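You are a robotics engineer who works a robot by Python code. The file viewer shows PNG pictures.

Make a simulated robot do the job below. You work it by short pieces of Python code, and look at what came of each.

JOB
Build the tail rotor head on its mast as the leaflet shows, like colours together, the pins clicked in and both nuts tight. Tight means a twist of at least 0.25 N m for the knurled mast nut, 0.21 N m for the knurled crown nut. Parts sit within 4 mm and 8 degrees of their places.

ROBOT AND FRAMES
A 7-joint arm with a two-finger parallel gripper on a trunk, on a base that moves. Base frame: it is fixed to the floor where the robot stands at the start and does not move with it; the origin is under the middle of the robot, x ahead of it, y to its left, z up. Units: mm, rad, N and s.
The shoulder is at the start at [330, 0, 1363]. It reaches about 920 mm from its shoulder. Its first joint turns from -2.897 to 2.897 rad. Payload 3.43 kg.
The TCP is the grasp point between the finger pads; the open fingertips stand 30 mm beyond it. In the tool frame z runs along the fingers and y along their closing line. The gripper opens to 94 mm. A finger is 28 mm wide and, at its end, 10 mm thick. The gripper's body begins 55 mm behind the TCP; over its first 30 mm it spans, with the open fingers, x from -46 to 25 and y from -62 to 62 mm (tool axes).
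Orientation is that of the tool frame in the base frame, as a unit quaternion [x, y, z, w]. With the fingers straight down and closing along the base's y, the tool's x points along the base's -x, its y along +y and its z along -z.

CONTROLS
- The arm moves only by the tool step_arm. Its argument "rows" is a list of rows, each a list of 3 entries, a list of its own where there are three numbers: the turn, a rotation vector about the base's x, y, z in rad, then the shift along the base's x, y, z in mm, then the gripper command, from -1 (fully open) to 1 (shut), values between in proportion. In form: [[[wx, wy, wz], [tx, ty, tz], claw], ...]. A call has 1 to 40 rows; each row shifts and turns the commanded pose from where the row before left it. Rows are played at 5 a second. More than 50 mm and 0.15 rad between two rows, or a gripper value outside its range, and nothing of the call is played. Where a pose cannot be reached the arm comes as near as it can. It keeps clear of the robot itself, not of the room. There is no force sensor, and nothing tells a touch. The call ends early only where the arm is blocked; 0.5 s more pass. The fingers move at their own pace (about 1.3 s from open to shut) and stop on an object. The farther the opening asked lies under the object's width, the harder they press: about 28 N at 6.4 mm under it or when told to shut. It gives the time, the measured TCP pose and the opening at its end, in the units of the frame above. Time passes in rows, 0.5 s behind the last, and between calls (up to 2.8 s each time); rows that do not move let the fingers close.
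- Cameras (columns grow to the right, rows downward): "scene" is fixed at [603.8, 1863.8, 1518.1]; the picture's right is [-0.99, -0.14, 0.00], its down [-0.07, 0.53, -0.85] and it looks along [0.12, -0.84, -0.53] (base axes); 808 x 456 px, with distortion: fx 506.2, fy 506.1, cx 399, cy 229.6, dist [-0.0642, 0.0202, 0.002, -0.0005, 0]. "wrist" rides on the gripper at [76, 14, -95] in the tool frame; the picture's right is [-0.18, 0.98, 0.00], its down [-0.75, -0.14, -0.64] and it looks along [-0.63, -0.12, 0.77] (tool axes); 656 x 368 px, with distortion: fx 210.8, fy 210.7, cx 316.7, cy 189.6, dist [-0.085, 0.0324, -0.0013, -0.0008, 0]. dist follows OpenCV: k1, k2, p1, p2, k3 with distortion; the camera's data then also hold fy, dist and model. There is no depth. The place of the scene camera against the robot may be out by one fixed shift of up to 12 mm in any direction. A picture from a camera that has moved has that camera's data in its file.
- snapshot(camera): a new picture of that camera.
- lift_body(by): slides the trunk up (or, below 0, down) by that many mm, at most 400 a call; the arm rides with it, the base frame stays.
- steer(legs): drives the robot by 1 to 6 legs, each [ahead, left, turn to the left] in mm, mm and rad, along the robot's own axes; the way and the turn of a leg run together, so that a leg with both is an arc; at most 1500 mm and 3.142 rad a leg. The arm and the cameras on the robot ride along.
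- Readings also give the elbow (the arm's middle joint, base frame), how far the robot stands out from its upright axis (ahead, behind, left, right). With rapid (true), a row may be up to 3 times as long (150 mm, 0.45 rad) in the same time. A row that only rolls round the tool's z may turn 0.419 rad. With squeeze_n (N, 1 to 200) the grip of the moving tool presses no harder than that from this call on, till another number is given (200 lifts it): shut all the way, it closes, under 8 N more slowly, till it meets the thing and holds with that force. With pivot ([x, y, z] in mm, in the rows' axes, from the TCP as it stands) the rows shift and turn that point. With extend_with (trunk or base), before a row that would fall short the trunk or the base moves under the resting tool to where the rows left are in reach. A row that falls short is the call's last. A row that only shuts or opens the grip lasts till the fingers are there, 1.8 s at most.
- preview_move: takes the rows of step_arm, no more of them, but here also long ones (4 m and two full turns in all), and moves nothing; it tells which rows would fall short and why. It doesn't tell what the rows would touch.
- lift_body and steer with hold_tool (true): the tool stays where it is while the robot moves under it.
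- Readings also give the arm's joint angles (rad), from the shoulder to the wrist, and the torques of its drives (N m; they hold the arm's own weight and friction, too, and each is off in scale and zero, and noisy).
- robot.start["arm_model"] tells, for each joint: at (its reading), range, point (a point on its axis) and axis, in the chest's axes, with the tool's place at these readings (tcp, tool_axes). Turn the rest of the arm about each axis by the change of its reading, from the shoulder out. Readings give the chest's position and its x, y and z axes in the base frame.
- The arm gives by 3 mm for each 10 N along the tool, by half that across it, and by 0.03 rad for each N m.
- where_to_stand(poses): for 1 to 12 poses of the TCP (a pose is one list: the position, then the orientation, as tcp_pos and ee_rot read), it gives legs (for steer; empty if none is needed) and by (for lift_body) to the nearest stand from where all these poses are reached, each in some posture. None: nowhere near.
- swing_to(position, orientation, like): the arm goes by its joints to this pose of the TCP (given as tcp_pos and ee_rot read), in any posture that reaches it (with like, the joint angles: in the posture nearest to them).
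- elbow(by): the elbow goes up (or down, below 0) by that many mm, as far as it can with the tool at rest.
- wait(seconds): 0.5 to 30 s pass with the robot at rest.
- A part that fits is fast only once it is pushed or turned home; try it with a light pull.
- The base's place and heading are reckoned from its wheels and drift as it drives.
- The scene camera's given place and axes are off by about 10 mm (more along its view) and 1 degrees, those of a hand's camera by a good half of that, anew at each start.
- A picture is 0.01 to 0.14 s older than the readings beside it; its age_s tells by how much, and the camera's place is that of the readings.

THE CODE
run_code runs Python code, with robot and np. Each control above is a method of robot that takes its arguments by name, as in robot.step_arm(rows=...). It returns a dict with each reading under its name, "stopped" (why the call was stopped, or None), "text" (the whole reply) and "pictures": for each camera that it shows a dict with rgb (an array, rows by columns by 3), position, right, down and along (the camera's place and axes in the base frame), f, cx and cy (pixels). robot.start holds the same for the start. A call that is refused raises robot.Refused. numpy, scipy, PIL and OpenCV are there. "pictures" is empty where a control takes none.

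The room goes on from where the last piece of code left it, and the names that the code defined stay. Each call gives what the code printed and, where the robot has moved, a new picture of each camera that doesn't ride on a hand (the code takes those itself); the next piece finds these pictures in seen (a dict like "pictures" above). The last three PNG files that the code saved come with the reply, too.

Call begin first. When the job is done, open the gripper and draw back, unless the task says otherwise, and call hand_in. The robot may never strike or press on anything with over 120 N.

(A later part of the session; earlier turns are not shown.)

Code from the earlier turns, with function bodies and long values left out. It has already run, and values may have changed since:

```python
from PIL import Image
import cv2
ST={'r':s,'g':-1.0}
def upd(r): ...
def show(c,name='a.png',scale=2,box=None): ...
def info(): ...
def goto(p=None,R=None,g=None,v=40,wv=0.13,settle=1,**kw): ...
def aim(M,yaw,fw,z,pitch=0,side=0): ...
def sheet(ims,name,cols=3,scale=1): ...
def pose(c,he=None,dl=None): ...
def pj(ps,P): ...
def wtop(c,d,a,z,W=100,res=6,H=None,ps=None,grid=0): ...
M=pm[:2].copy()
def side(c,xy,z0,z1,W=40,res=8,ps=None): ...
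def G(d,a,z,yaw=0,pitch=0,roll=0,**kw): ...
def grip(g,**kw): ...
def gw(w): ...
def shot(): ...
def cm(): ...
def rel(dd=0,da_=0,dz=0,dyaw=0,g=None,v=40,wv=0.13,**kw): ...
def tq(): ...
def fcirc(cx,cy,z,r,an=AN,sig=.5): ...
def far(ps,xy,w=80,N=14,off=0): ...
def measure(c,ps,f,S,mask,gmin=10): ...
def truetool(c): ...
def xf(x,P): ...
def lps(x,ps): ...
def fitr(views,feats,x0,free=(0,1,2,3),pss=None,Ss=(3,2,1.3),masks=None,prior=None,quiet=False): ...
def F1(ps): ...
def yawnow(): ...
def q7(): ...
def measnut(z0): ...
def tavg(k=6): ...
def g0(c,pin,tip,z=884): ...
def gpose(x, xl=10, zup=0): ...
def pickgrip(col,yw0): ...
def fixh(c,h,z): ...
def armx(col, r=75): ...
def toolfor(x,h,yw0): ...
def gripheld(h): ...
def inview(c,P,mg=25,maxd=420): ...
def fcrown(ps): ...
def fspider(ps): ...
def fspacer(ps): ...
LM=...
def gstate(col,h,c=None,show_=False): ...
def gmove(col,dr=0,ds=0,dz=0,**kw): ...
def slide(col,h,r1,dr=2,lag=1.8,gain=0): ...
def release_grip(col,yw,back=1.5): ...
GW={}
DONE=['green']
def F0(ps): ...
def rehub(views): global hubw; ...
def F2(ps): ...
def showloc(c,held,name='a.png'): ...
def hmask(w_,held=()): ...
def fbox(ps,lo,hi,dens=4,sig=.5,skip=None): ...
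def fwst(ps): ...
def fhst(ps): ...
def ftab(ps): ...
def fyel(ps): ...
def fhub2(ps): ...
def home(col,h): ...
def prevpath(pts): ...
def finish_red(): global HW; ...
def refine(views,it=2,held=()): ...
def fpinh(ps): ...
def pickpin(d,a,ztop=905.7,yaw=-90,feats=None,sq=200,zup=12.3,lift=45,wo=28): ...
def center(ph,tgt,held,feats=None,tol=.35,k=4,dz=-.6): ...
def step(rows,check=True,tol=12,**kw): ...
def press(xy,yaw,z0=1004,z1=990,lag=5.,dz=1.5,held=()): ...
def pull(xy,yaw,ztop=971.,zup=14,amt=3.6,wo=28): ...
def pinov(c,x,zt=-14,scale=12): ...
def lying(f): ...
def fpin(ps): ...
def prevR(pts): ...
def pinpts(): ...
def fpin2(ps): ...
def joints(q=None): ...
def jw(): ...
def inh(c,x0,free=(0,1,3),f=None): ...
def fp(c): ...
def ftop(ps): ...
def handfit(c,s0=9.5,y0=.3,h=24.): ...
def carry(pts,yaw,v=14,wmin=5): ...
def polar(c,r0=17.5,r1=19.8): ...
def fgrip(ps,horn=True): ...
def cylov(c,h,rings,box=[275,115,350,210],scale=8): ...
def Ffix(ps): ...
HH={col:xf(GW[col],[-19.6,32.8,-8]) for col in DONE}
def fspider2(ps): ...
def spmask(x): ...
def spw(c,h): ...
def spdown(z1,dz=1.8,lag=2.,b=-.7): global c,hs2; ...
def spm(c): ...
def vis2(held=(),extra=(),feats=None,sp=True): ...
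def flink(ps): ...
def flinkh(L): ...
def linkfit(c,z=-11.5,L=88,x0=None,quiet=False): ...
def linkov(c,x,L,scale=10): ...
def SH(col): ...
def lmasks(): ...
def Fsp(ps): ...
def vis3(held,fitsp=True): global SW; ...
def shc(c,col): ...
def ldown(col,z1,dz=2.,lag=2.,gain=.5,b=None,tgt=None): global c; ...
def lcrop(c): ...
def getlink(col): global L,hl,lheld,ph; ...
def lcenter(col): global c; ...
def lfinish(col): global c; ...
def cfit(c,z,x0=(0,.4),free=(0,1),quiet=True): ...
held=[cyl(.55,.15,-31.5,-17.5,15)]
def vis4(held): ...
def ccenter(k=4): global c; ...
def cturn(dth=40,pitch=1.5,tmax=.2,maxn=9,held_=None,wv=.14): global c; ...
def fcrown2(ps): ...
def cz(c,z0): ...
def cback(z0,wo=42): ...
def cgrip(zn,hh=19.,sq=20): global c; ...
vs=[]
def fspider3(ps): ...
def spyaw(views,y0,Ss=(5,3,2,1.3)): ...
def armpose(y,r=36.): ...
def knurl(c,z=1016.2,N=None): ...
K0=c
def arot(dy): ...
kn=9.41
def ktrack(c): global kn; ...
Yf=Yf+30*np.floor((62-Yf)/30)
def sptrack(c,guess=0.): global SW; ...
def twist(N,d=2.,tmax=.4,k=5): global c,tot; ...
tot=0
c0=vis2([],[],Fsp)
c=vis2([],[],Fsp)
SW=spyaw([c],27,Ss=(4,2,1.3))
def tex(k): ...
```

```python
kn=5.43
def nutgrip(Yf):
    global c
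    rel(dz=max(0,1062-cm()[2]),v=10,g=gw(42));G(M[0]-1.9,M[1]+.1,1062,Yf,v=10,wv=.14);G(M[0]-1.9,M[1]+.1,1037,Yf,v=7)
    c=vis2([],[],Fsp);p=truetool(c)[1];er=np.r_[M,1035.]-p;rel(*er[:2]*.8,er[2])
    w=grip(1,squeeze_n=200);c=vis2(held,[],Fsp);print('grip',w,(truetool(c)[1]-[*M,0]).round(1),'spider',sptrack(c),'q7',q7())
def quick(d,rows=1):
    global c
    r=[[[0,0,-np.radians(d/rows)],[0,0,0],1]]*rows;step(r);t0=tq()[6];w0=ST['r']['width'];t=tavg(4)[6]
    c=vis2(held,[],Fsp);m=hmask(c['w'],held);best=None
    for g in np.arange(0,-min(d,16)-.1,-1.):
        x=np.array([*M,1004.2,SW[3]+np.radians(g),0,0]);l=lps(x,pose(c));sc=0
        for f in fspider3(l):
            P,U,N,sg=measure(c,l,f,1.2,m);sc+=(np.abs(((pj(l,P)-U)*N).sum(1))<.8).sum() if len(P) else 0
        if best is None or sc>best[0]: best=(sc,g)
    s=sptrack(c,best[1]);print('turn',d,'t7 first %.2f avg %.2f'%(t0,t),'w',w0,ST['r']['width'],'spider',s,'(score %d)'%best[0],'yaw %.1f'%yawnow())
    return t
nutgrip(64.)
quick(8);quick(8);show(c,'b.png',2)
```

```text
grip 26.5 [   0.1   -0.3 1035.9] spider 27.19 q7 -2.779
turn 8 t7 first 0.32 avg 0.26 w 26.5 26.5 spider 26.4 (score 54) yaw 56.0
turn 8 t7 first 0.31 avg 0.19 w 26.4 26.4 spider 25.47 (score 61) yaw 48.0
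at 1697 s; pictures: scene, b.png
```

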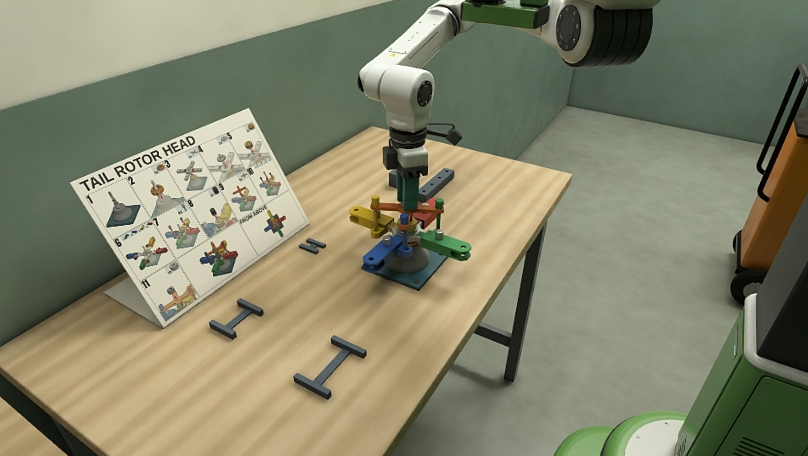

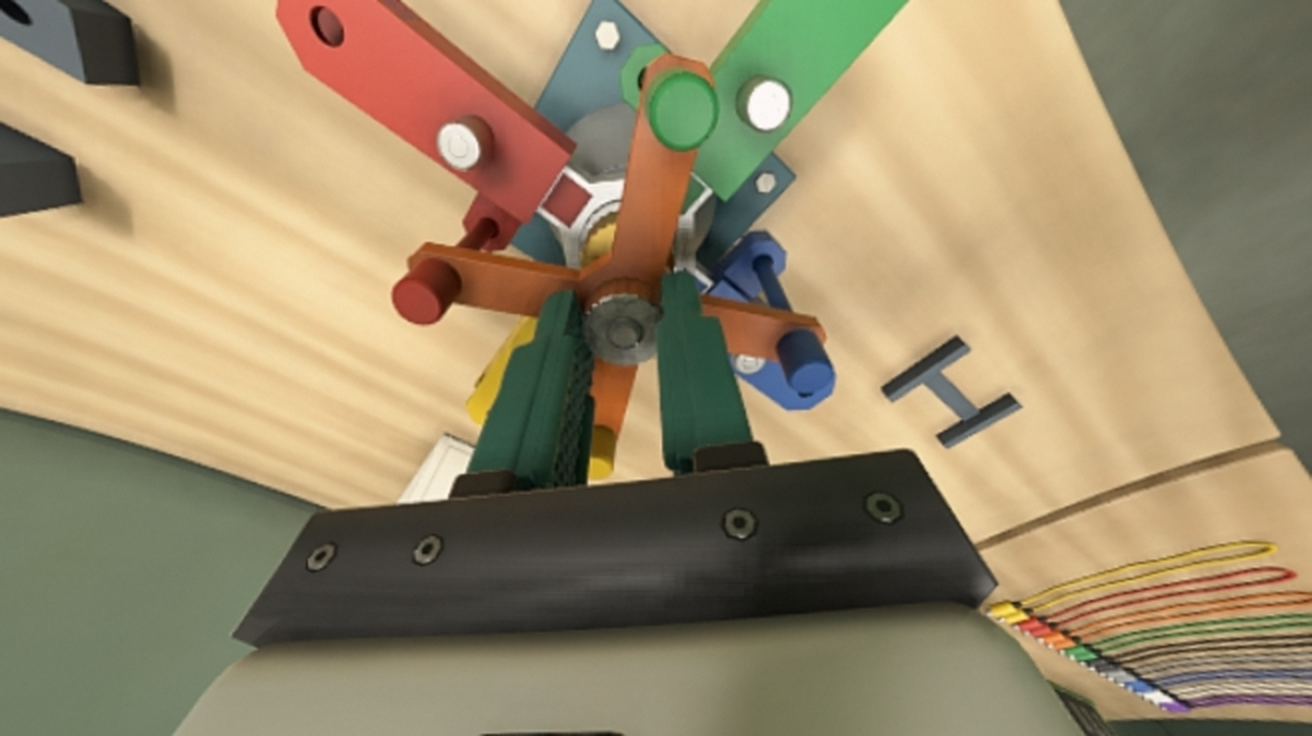

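```python
quick(16,2);show(c,'b.png',2)
```

```text
turn 16 t7 first 0.19 avg 0.09 w 26.7 27.0 spider 24.97 (score 51) yaw 32.0
at 1699 s; pictures: scene, b.png
```

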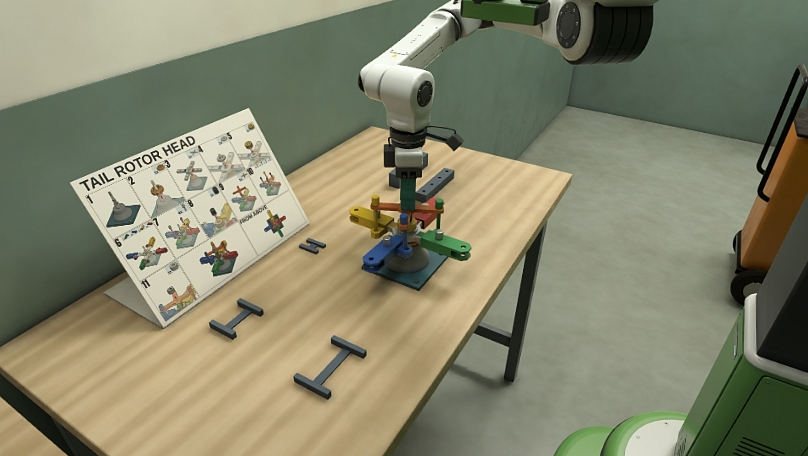

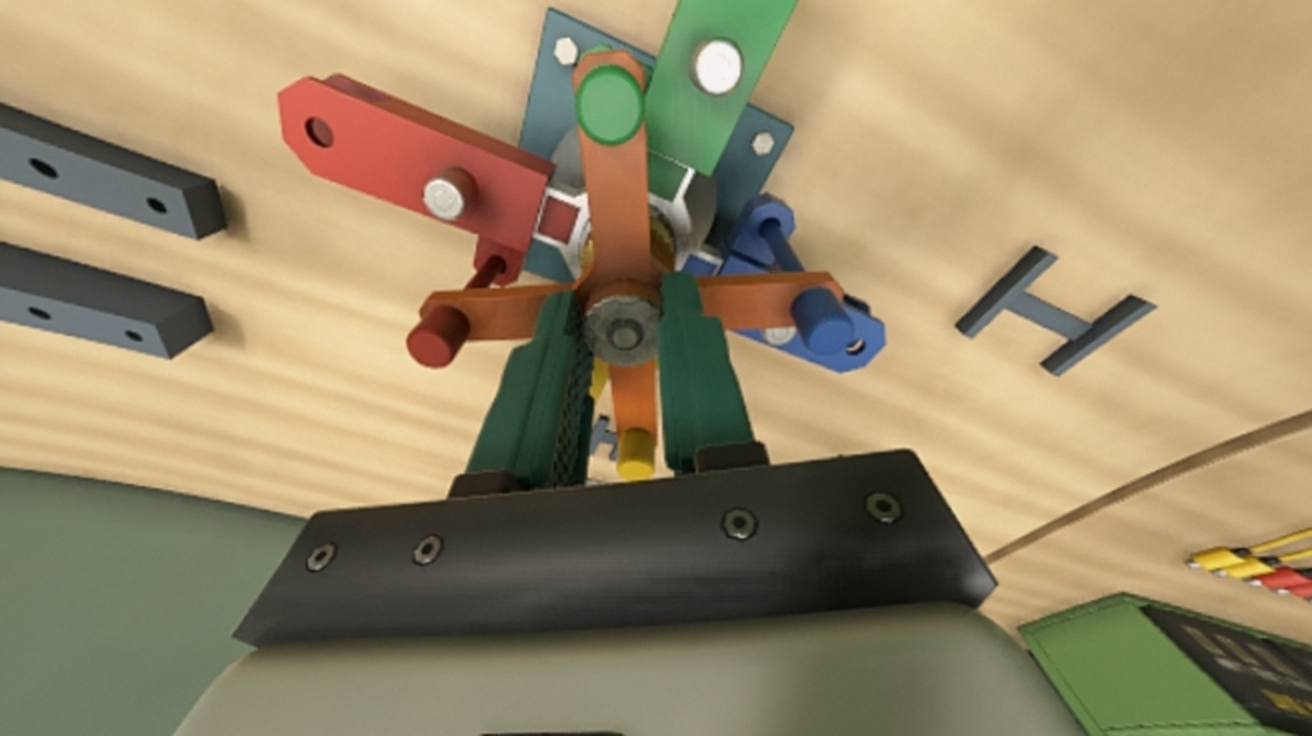

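```python
def look():
    global c,SW
    grip(gw(42));rel(dz=1062-cm()[2],v=10);y=np.degrees(SW[3])
    G(*(armpose(y)+[-1.5,0]),1062,y,v=10,wv=.14);G(*(armpose(y)+[-1.5,0]),1040,y,v=10);c=vis2([],[],Fsp);SW=spyaw([c],y,Ss=(4,2,1.3));LM['spider']=(fspider3,SW)
    k=knurl(c,N=24);print('spider %.2f'%np.degrees(SW[3]),(SW[:2]-M).round(1),'knurl',k);return k[0]
k=look();print('nut turned by',(5.43-k)%15,'+15n')
```

```text
spider 25.14 [-0.2  0.5] knurl (4.1, 1880)
nut turned by 1.33 +15n
at 1703 s; pictures: scene
```

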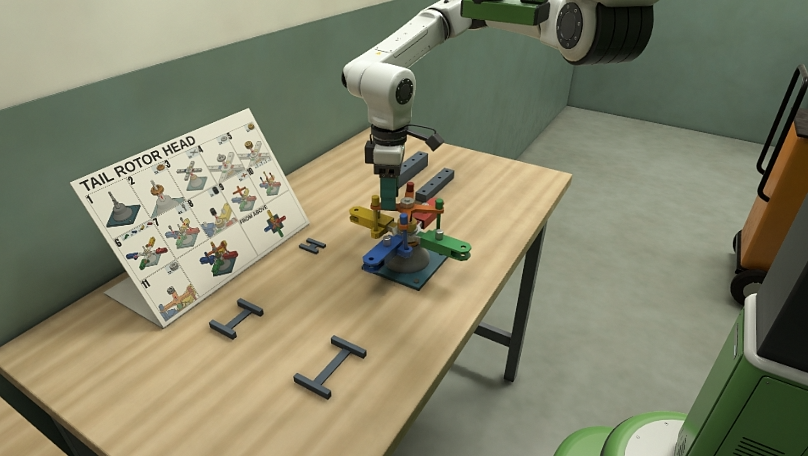

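```python
kn=-10.9
nutgrip(47.1+.8)
for i in range(6):
    quick(3.5)
    if ST['r']['width']>26.75 or np.degrees(SW[3])<21.5: break
k=look();d=(kn-k)%15;print('nut turned by',d,'+15n')
```

```text
grip 26.5 [  -0.2   -0.5 1034.8] spider 24.96 q7 -2.508
turn 3.5 t7 first 0.39 avg 0.26 w 26.6 26.6 spider 24.14 (score 56) yaw 44.4
turn 3.5 t7 first 0.35 avg 0.27 w 26.4 26.4 spider 23.27 (score 62) yaw 40.9
turn 3.5 t7 first 0.29 avg 0.21 w 26.6 26.6 spider 22.76 (score 55) yaw 37.4
turn 3.5 t7 first 0.19 avg 0.14 w 27.0 27.0 spider 22.3 (score 49) yaw 33.9
spider 22.37 [-0.2  0.5] knurl (-1.23, 1924)
nut turned by 5.33 +15n
at 1719 s; pictures: scene
```

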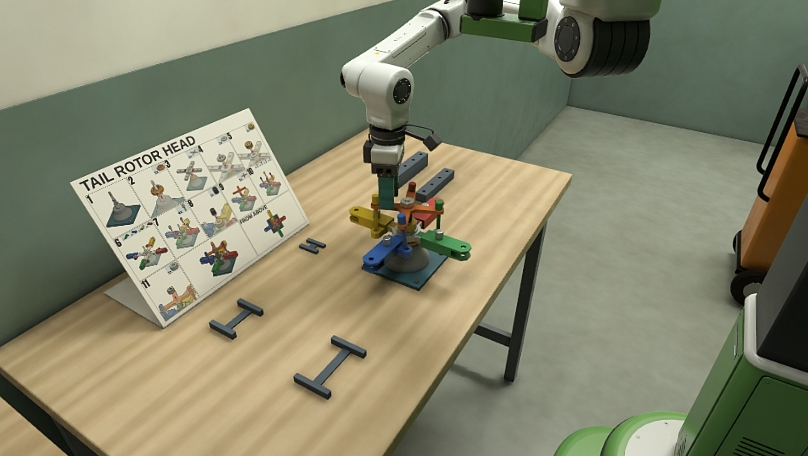

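```python
kn=-16.23
def spiderto(target):
    global c,SW
    y=np.degrees(SW[3]);rel(dz=1022-cm()[2],v=5,g=gw(36));c=vis2([],[],Fsp);p=truetool(c)[1];er=armpose(y)-p[:2];print('off',er.round(1),p[2].round(1))
    if np.abs(er).max()>.7: rel(*er*.8,0)
    print('w',grip(1,squeeze_n=200))
    for i in range(10):
        rem=target-np.degrees(SW[3])
        if rem<1.: break
        d=min(2.2,rem-.5);arot(d);SW[3]+=np.radians(d*.8);c=vis2([],[],Fsp);SW=spyaw([c],np.degrees(SW[3]),Ss=(4,2,1.3));print('spider %.2f'%np.degrees(SW[3]),(SW[:2]-M).round(1),'t7 %.2f'%tq()[6],ST['r']['width'],ktrack(c))
    arot(-.8);grip(gw(40));c=vis2([],[],Fsp);SW=spyaw([c],np.degrees(SW[3]),Ss=(4,2,1.3));LM['spider']=(fspider3,SW);print('spider %.2f'%np.degrees(SW[3]),ktrack(c))
spiderto(33.);show(c,'b.png',2)
```

```text
off [-0.7 -0.6] 1021.2
w 17.4
spider 23.74 [-0.2  0.4] t7 -0.54 17.4 (-14.81, 2015)
spider 25.28 [-0.2  0.5] t7 -0.50 17.4 (-13.27, 2003)
spider 27.70 [-0.2  0.5] t7 -0.42 17.4 (-11.11, 2007)
spider 29.54 [-0.3  0.6] t7 -0.37 17.4 (-9.28, 2066)
spider 31.44 [-0.4  0.7] t7 -0.38 17.4 (-7.44, 1905)
spider 32.61 [-0.1  0.2] t7 -0.51 17.4 (-6.29, 2012)
spider 33.41 (-5.52, 2098)
at 1727 s; pictures: scene, b.png
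```

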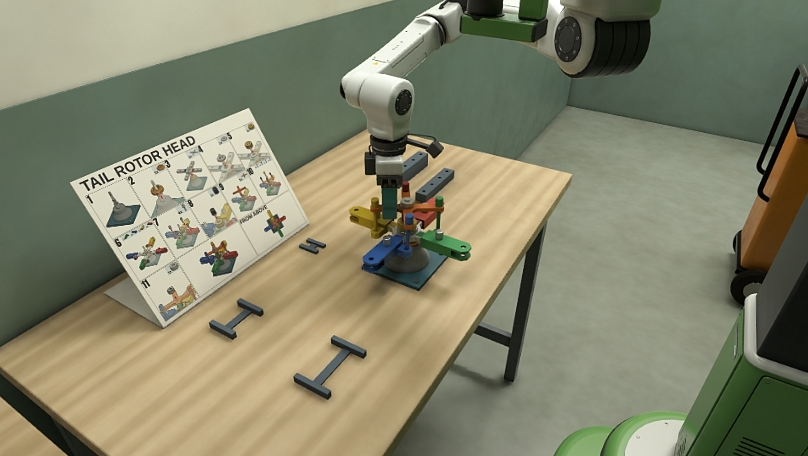

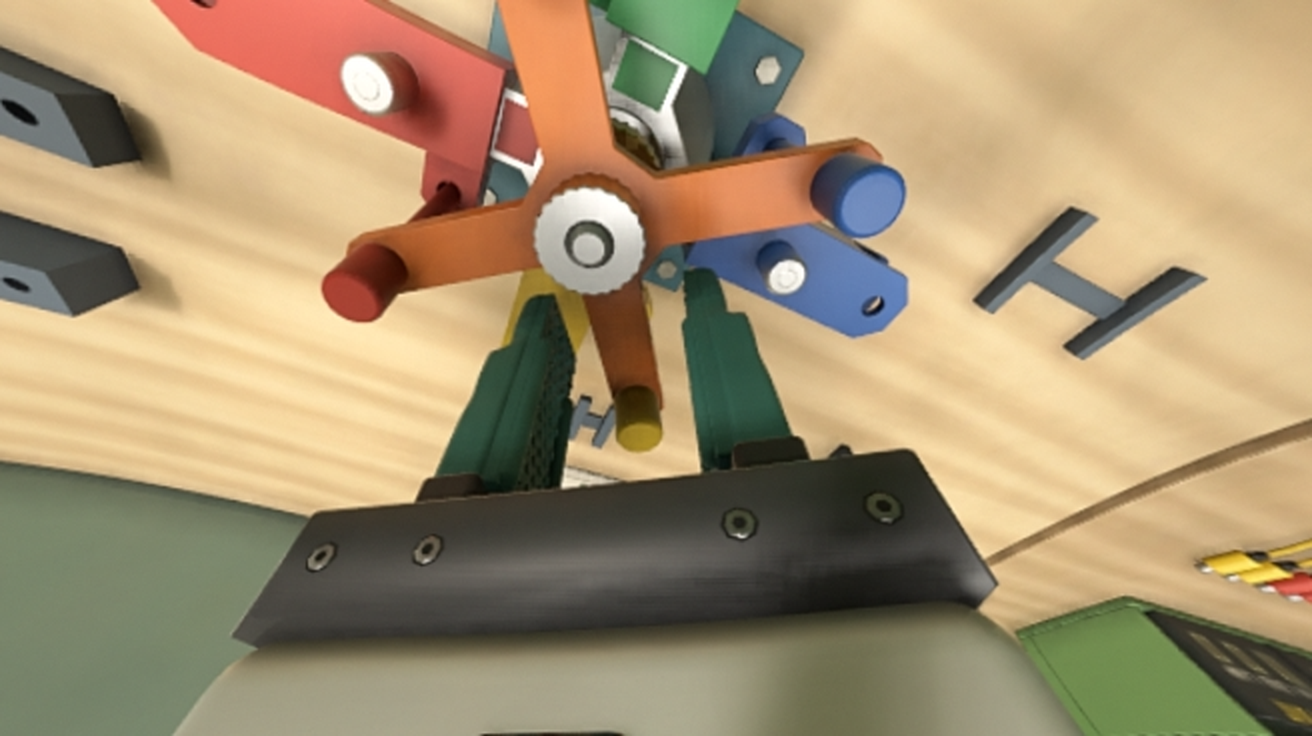

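```python
nutgrip(52.5+1.)
for d in (7,4.5,3.5):
    quick(d)
    if ST['r']['width']>26.75 or np.degrees(SW[3])<30.4: break
k=look();d=(kn-k)%15;print('nut turned by',d,'+15n')
```

```text
grip 26.6 [   0.7    0.4 1034.6] spider 33.14 q7 -2.602
turn 7 t7 first 0.23 avg 0.09 w 26.7 26.7 spider 32.12 (score 61) yaw 46.5
turn 4.5 t7 first 0.37 avg 0.23 w 26.7 26.7 spider 31.29 (score 60) yaw 42.0
turn 3.5 t7 first 0.34 avg 0.20 w 26.4 26.4 spider 30.14 (score 57) yaw 38.5
spider 30.31 [-0.3  0.5] knurl (-2.42, 2007)
nut turned by 11.9 +15n
at 1742 s; pictures: scene
```

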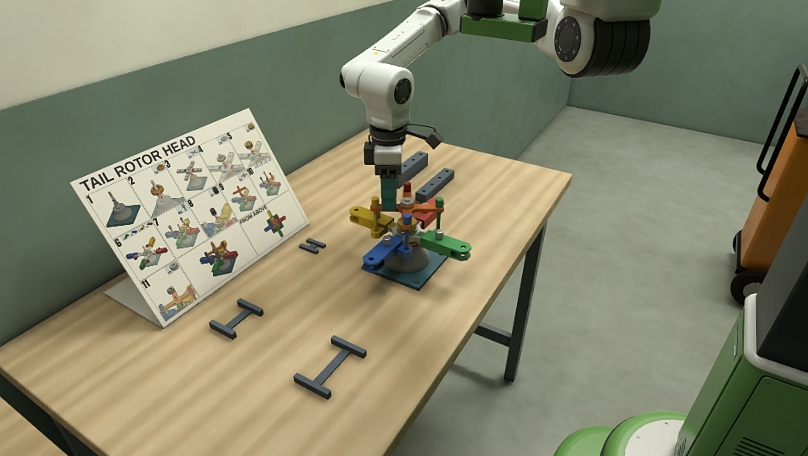

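```python
kn=-17.42
nutgrip(kn-2+60+.3)
step([[[0,0,-np.radians(3.5)],[0,0,0],1]]);print('t7',tq()[6],ST['r']['width']);step([[[0,0,0],[0,0,0],1]],check=False);print('t7',tq()[6],ST['r']['width'])
k=look();d=(kn-k)%15;print('nut turned by',d)
rel(dz=1100-cm()[2],v=12,g=gw(80))
vs=[]
for y in (20,-40,-100,-160,-220):
    goto(*aim(M,y,15,1105),g=gw(80),wv=.145);vs.append(vis2([],lmasks(),Fsp))
SW=spyaw(vs,np.degrees(SW[3]));print('spider',(SW[:2]-M).round(2),np.degrees(SW[3]).round(2))
print('spider 6dof',fitr(vs,fspider3,SW,free=(0,1,2,3,4,5),Ss=(2,1.3))[2])
for col in DONE:
    GW[col]=fitr(vs,fgrip,GW[col],free=(0,1,3),Ss=(2,1.3),quiet=True);HH[col]=xf(GW[col],[-19.6,32.8,-8])
    x=fitr(vs,lambda ps:[fcirc(0,0,-.5,7.4,far(ps,(0,0),100,20),.4)],[*SH(col)[:2],1022.8],free=(0,1,2),Ss=(3,2,1.3),quiet=True)
    y=fitr(vs,lambda ps:[fcirc(0,0,-.5,7.3,far(ps,(0,0),100,20),.4)],[*GW[col][:2],971],free=(0,1,2),Ss=(3,2,1.3),quiet=True)
    print(col,'grip',(GW[col][:2]-M).round(1),np.degrees(GW[col][3]).round(1),'link head - horn hole',(x[:2]-HH[col][:2]).round(1),'link top',x[2].round(1),'pin top',y[2].round(1))
print('nut',fitr(vs,fcrown2,[*M,1016.2],free=(0,1,2),Ss=(2,1.3)))
sheet([wtop(k,*M,1004.2,180,5) for k in vs[:4]],'a.png',cols=2)
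```

```text
grip 26.3 [   1.1    0.2 1034.9] spider 30.15 q7 -2.386
t7 0.38 26.3
t7 0.25 26.3
spider 29.26 [-0.2  0.5] knurl (-3.62, 2148)
nut turned by 1.1999999999999993
spider [-0.1  0.7] 29.36
fit [ 199.19  654.22 1003.28] [29.39  0.51  0.35] med 0.22 n 410
spider 6dof 1003.2763598650062
green grip [-74.7   1.6] 179.1 link head - horn hole [-0.2 -0.2] link top 1021.3 pin top 970.2
blue grip [ 1.6 74.6] 89.2 link head - horn hole [-0.7  0.5] link top 1020.9 pin top 968.9
yellow grip [74.7 -1.4] -0.9 link head - horn hole [0.3 0.5] link top 1021.6 pin top 970.6
red grip [ -1.5 -74. ] 269.0 link head - horn hole [-0.   0.1] link top 1022.1 pin top 969.7
fit [ 199.4   653.71 1016.16] [0. 0. 0.] med 0.32 n 163
nut [ 199.404  653.709 1016.162    0.       0.       0.   ]
at 1763 s; pictures: scene, a.png
```

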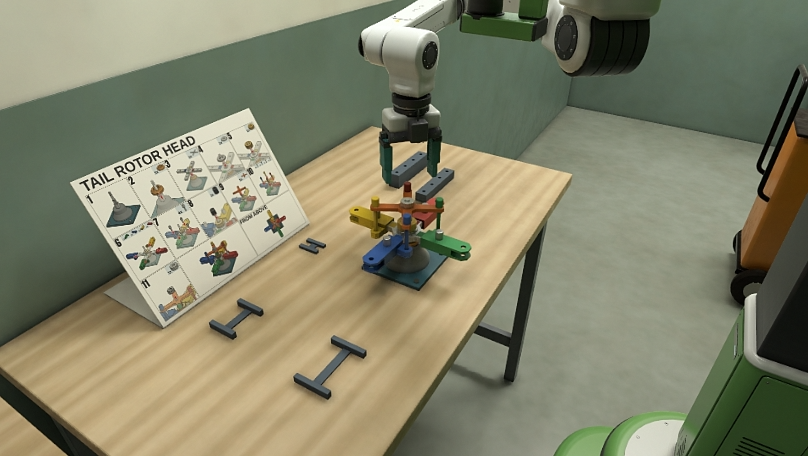

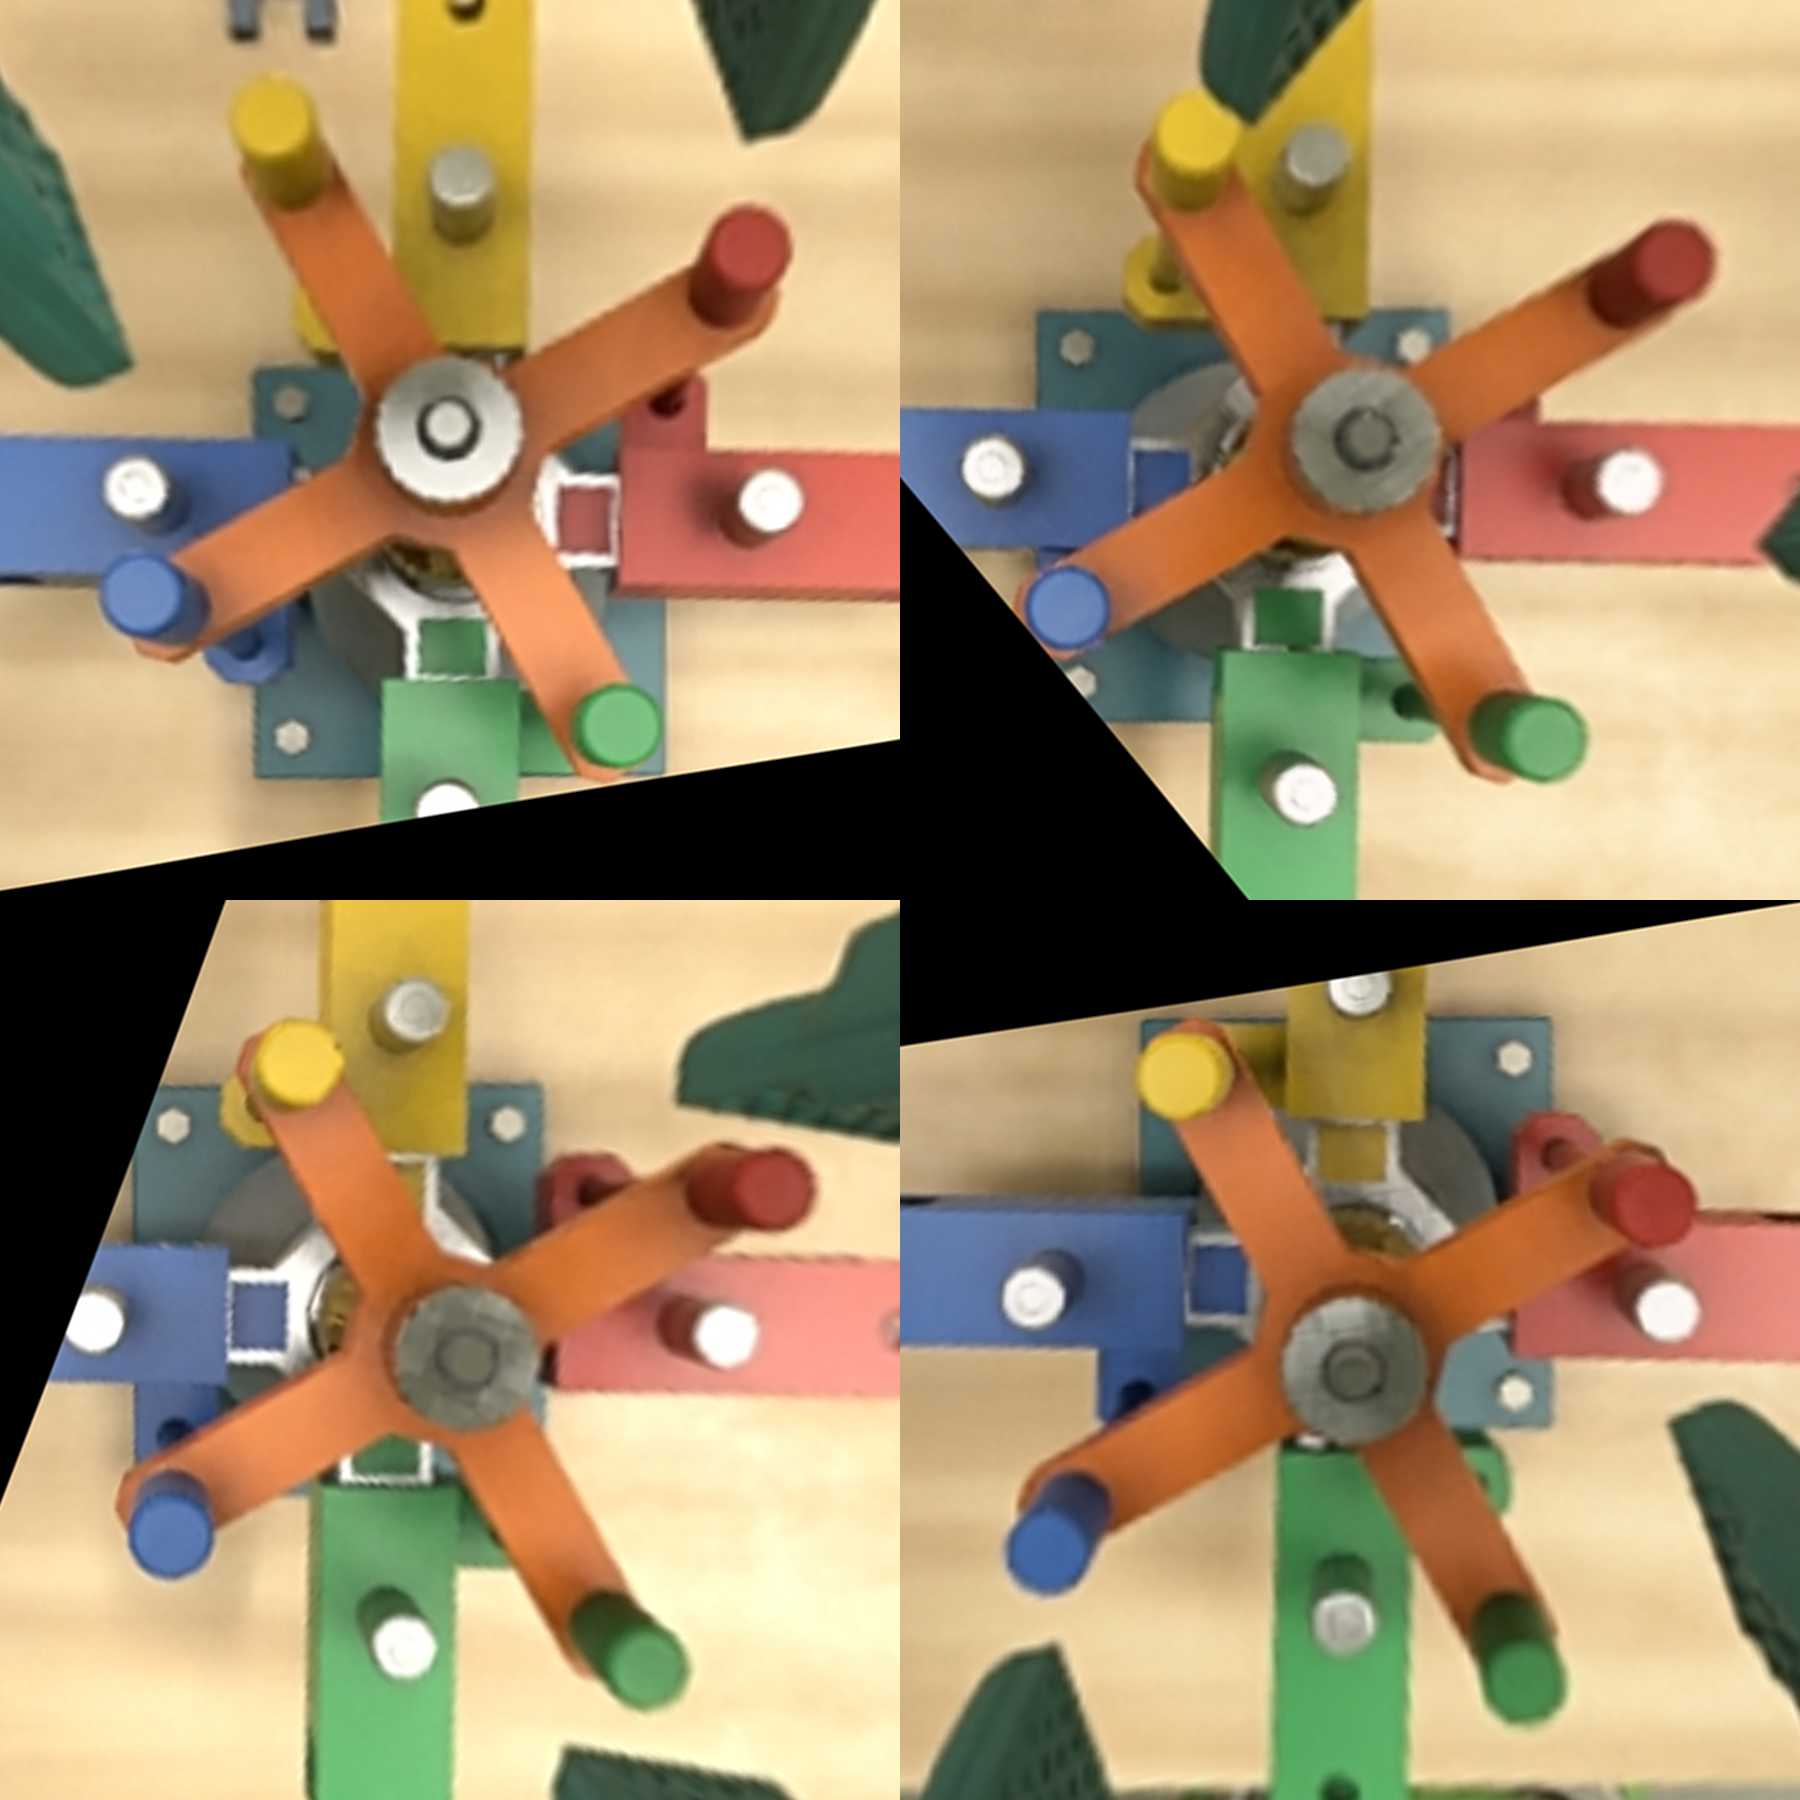

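```python
Y=-195;u=np.array([np.cos(np.radians(Y)),np.sin(np.radians(Y))]);pt=M-135*u
G(*pt,1105,Y,v=25,wv=.145,g=gw(90));G(*pt,1075,Y,48,v=20,wv=.1);G(*pt,1020,Y,48,v=12);G(*(M-122*u),1009,Y,48,v=6)
cs3=vis2([],[],Fsp);Image.fromarray(side(cs3,M,905,1035,190,9)).save('a.png')
G(*pt,1020,Y,48,v=8);G(*pt,1090,Y,48,v=15);G(*pt,1110,Y,0,v=15,wv=.1)
```

```text
at 1774 s; pictures: scene, a.png
```

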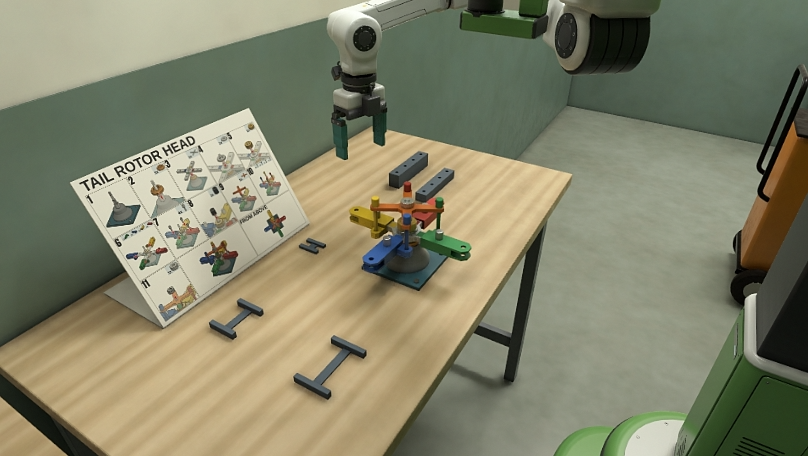

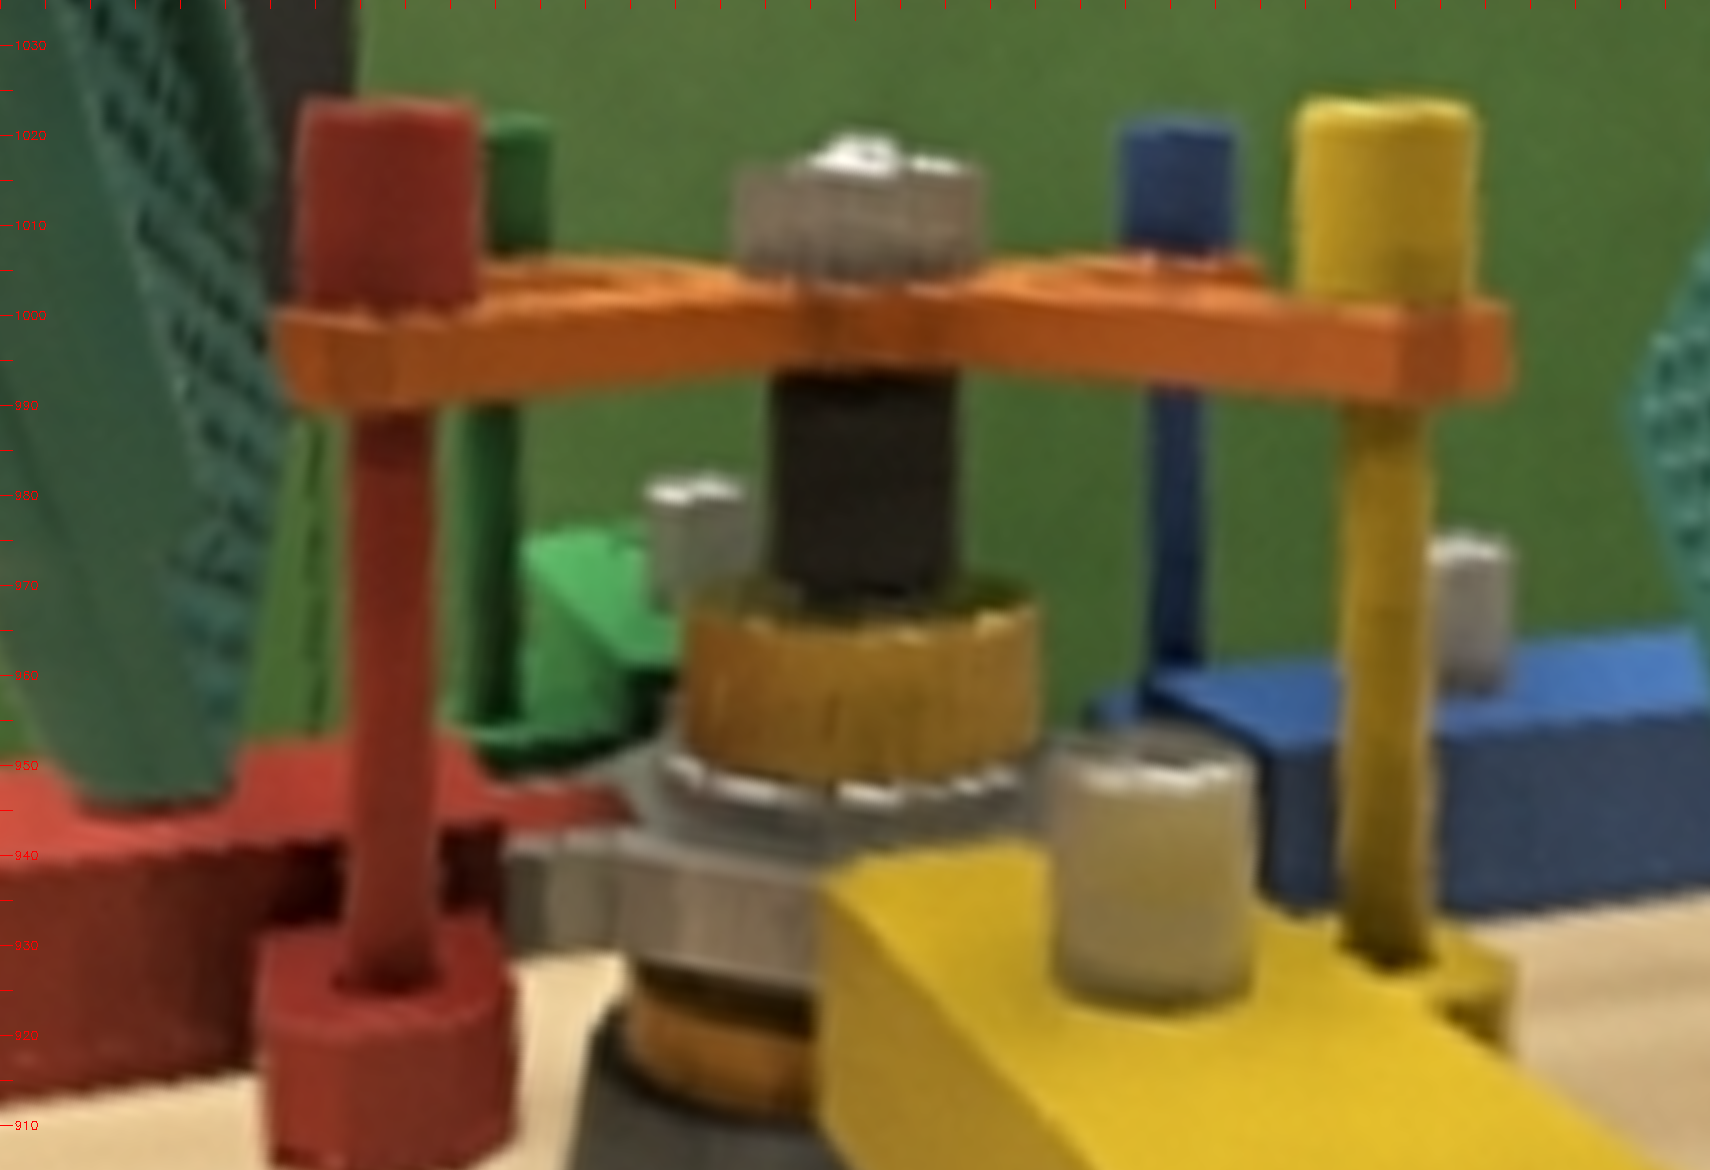

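```python
G(290,640,1110,-90,v=25,wv=.145,g=gw(42));G(*armpose(29.3),1100,29.3,v=25,wv=.145)
k=look()
rel(dz=1125-cm()[2],v=15,g=-1)
G(230,430,1130,-40,v=25,wv=.145,g=-1)
upd(robot.wait(seconds=3));info();c=shot();show(c,'a.png',2)
sc=robot.snapshot(camera='scene')['pictures']['scene'];show(sc,'b.png',7,box=[335,165,485,295])
```

```text
spider 29.19 [-0.3  0.5] knurl (-3.41, 1715)
t 1790.6 tcp [ 231.6  428.3 1129. ] yaw -40.1 z [-0.001  0.006 -1.   ] w 94.1 q [1.457, 1.782, -1.784, 2.093, -1.484, 1.281, -1.841] elb [ -13.  224. 1426.]
at 1791 s; pictures: scene, a.png, b.png
```

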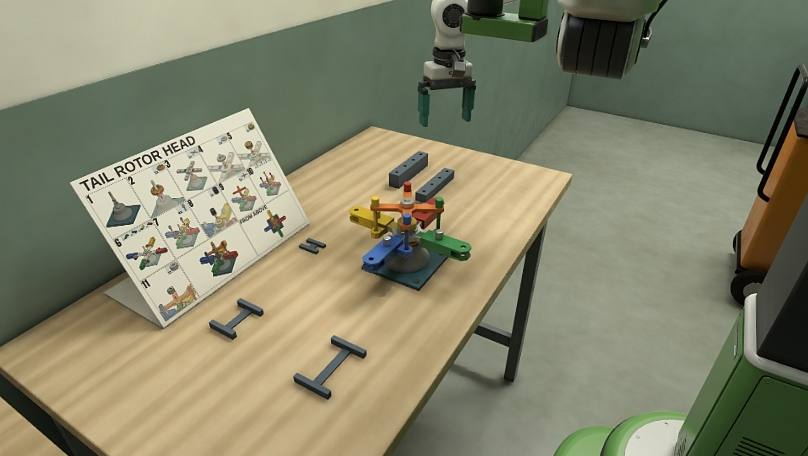

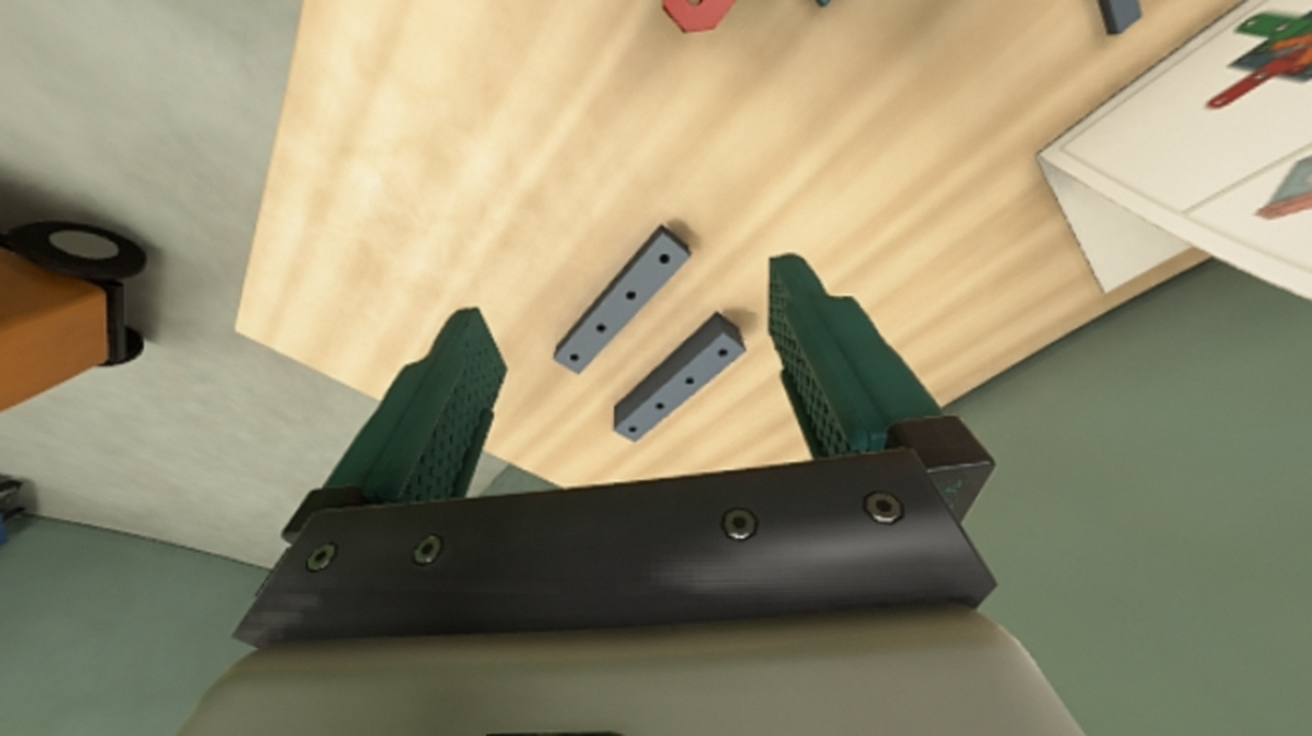

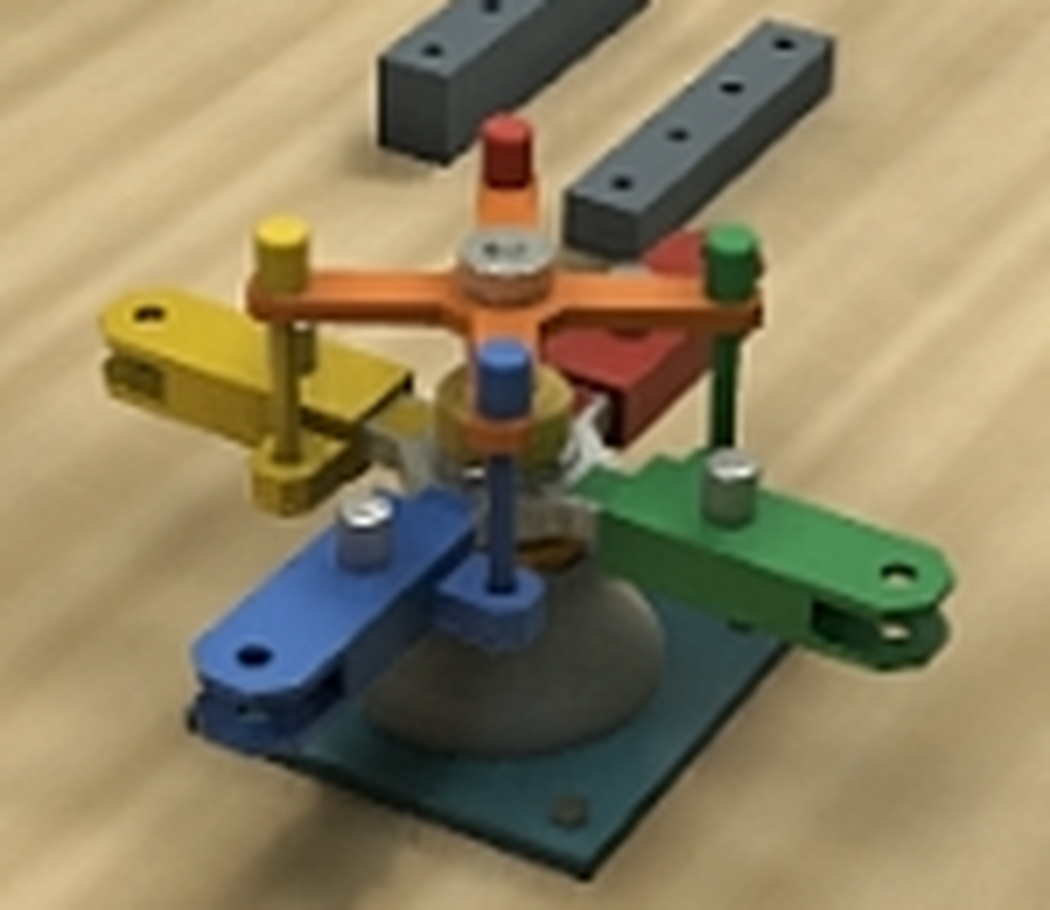

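```python
from PIL import Image
r = robot.snapshot(camera="scene")
im = Image.fromarray(r["pictures"]["scene"]["rgb"])
im.resize((1616,912), Image.LANCZOS).save("final_scene.png")
r2 = robot.snapshot(camera="wrist")
Image.fromarray(r2["pictures"]["wrist"]["rgb"]).resize((1312,736), Image.LANCZOS).save("final_wrist.png")
print(r2["text"][:1200])
```

```text
taken
at 1791 s; pictures: final_scene.png, final_wrist.png
```

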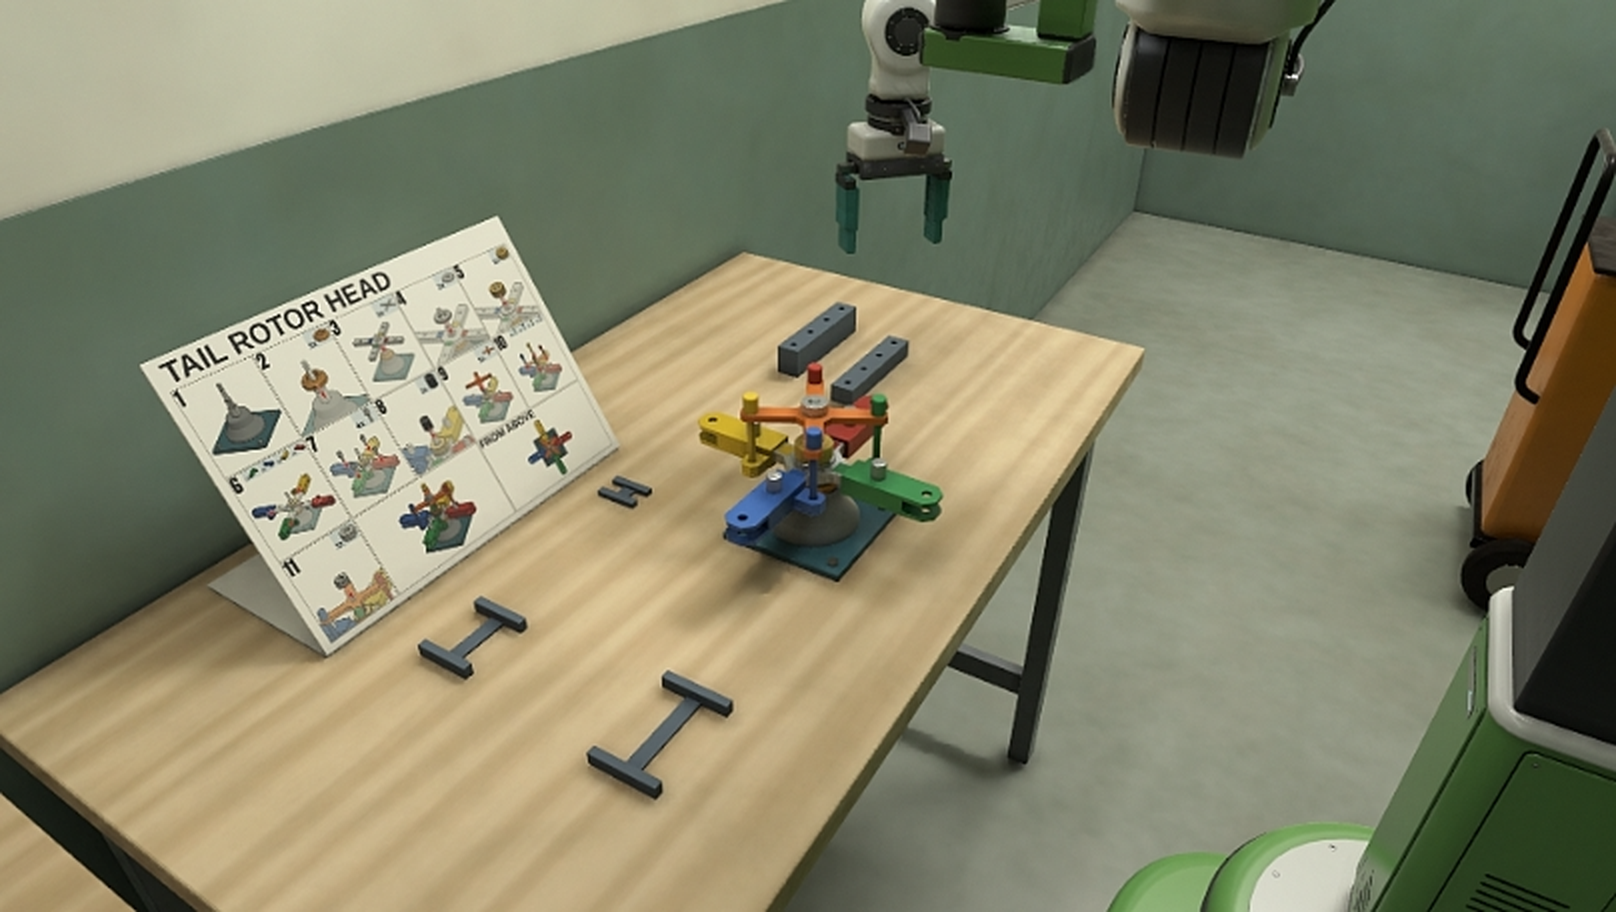

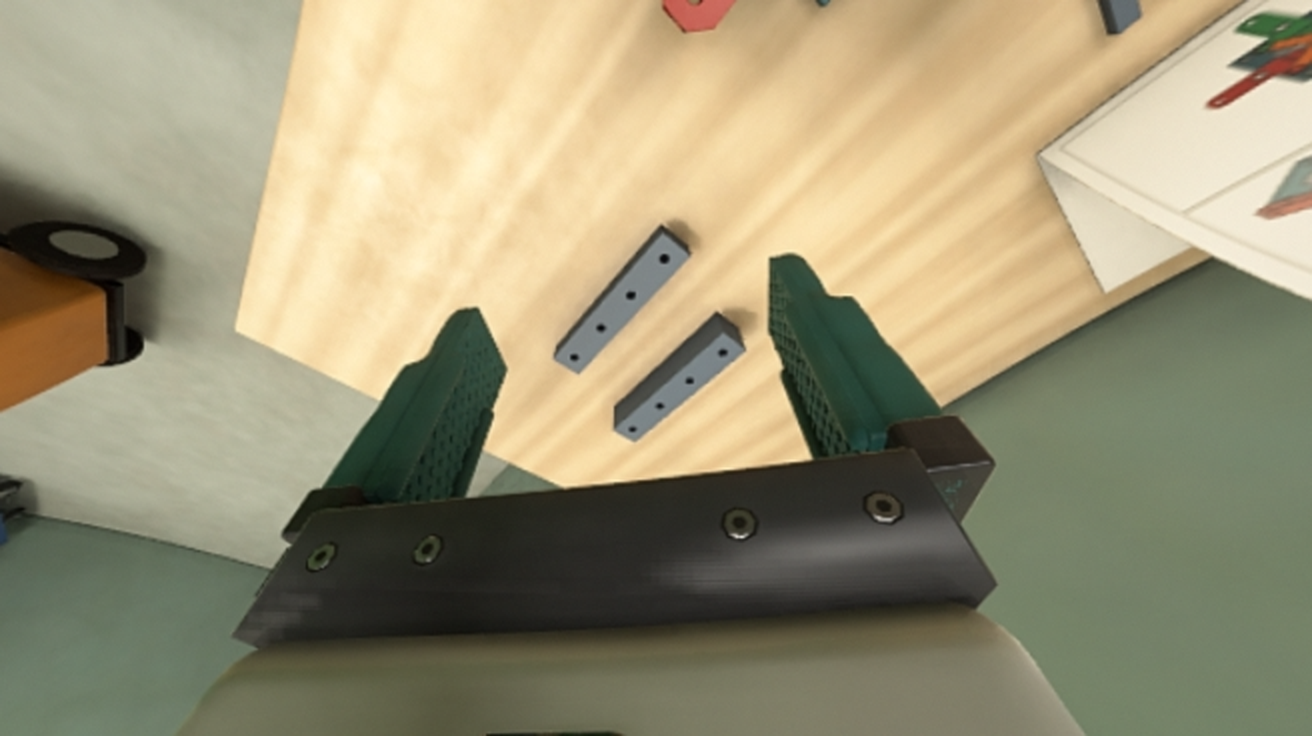

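Request:
hand_in()

```text
Handed in.
```

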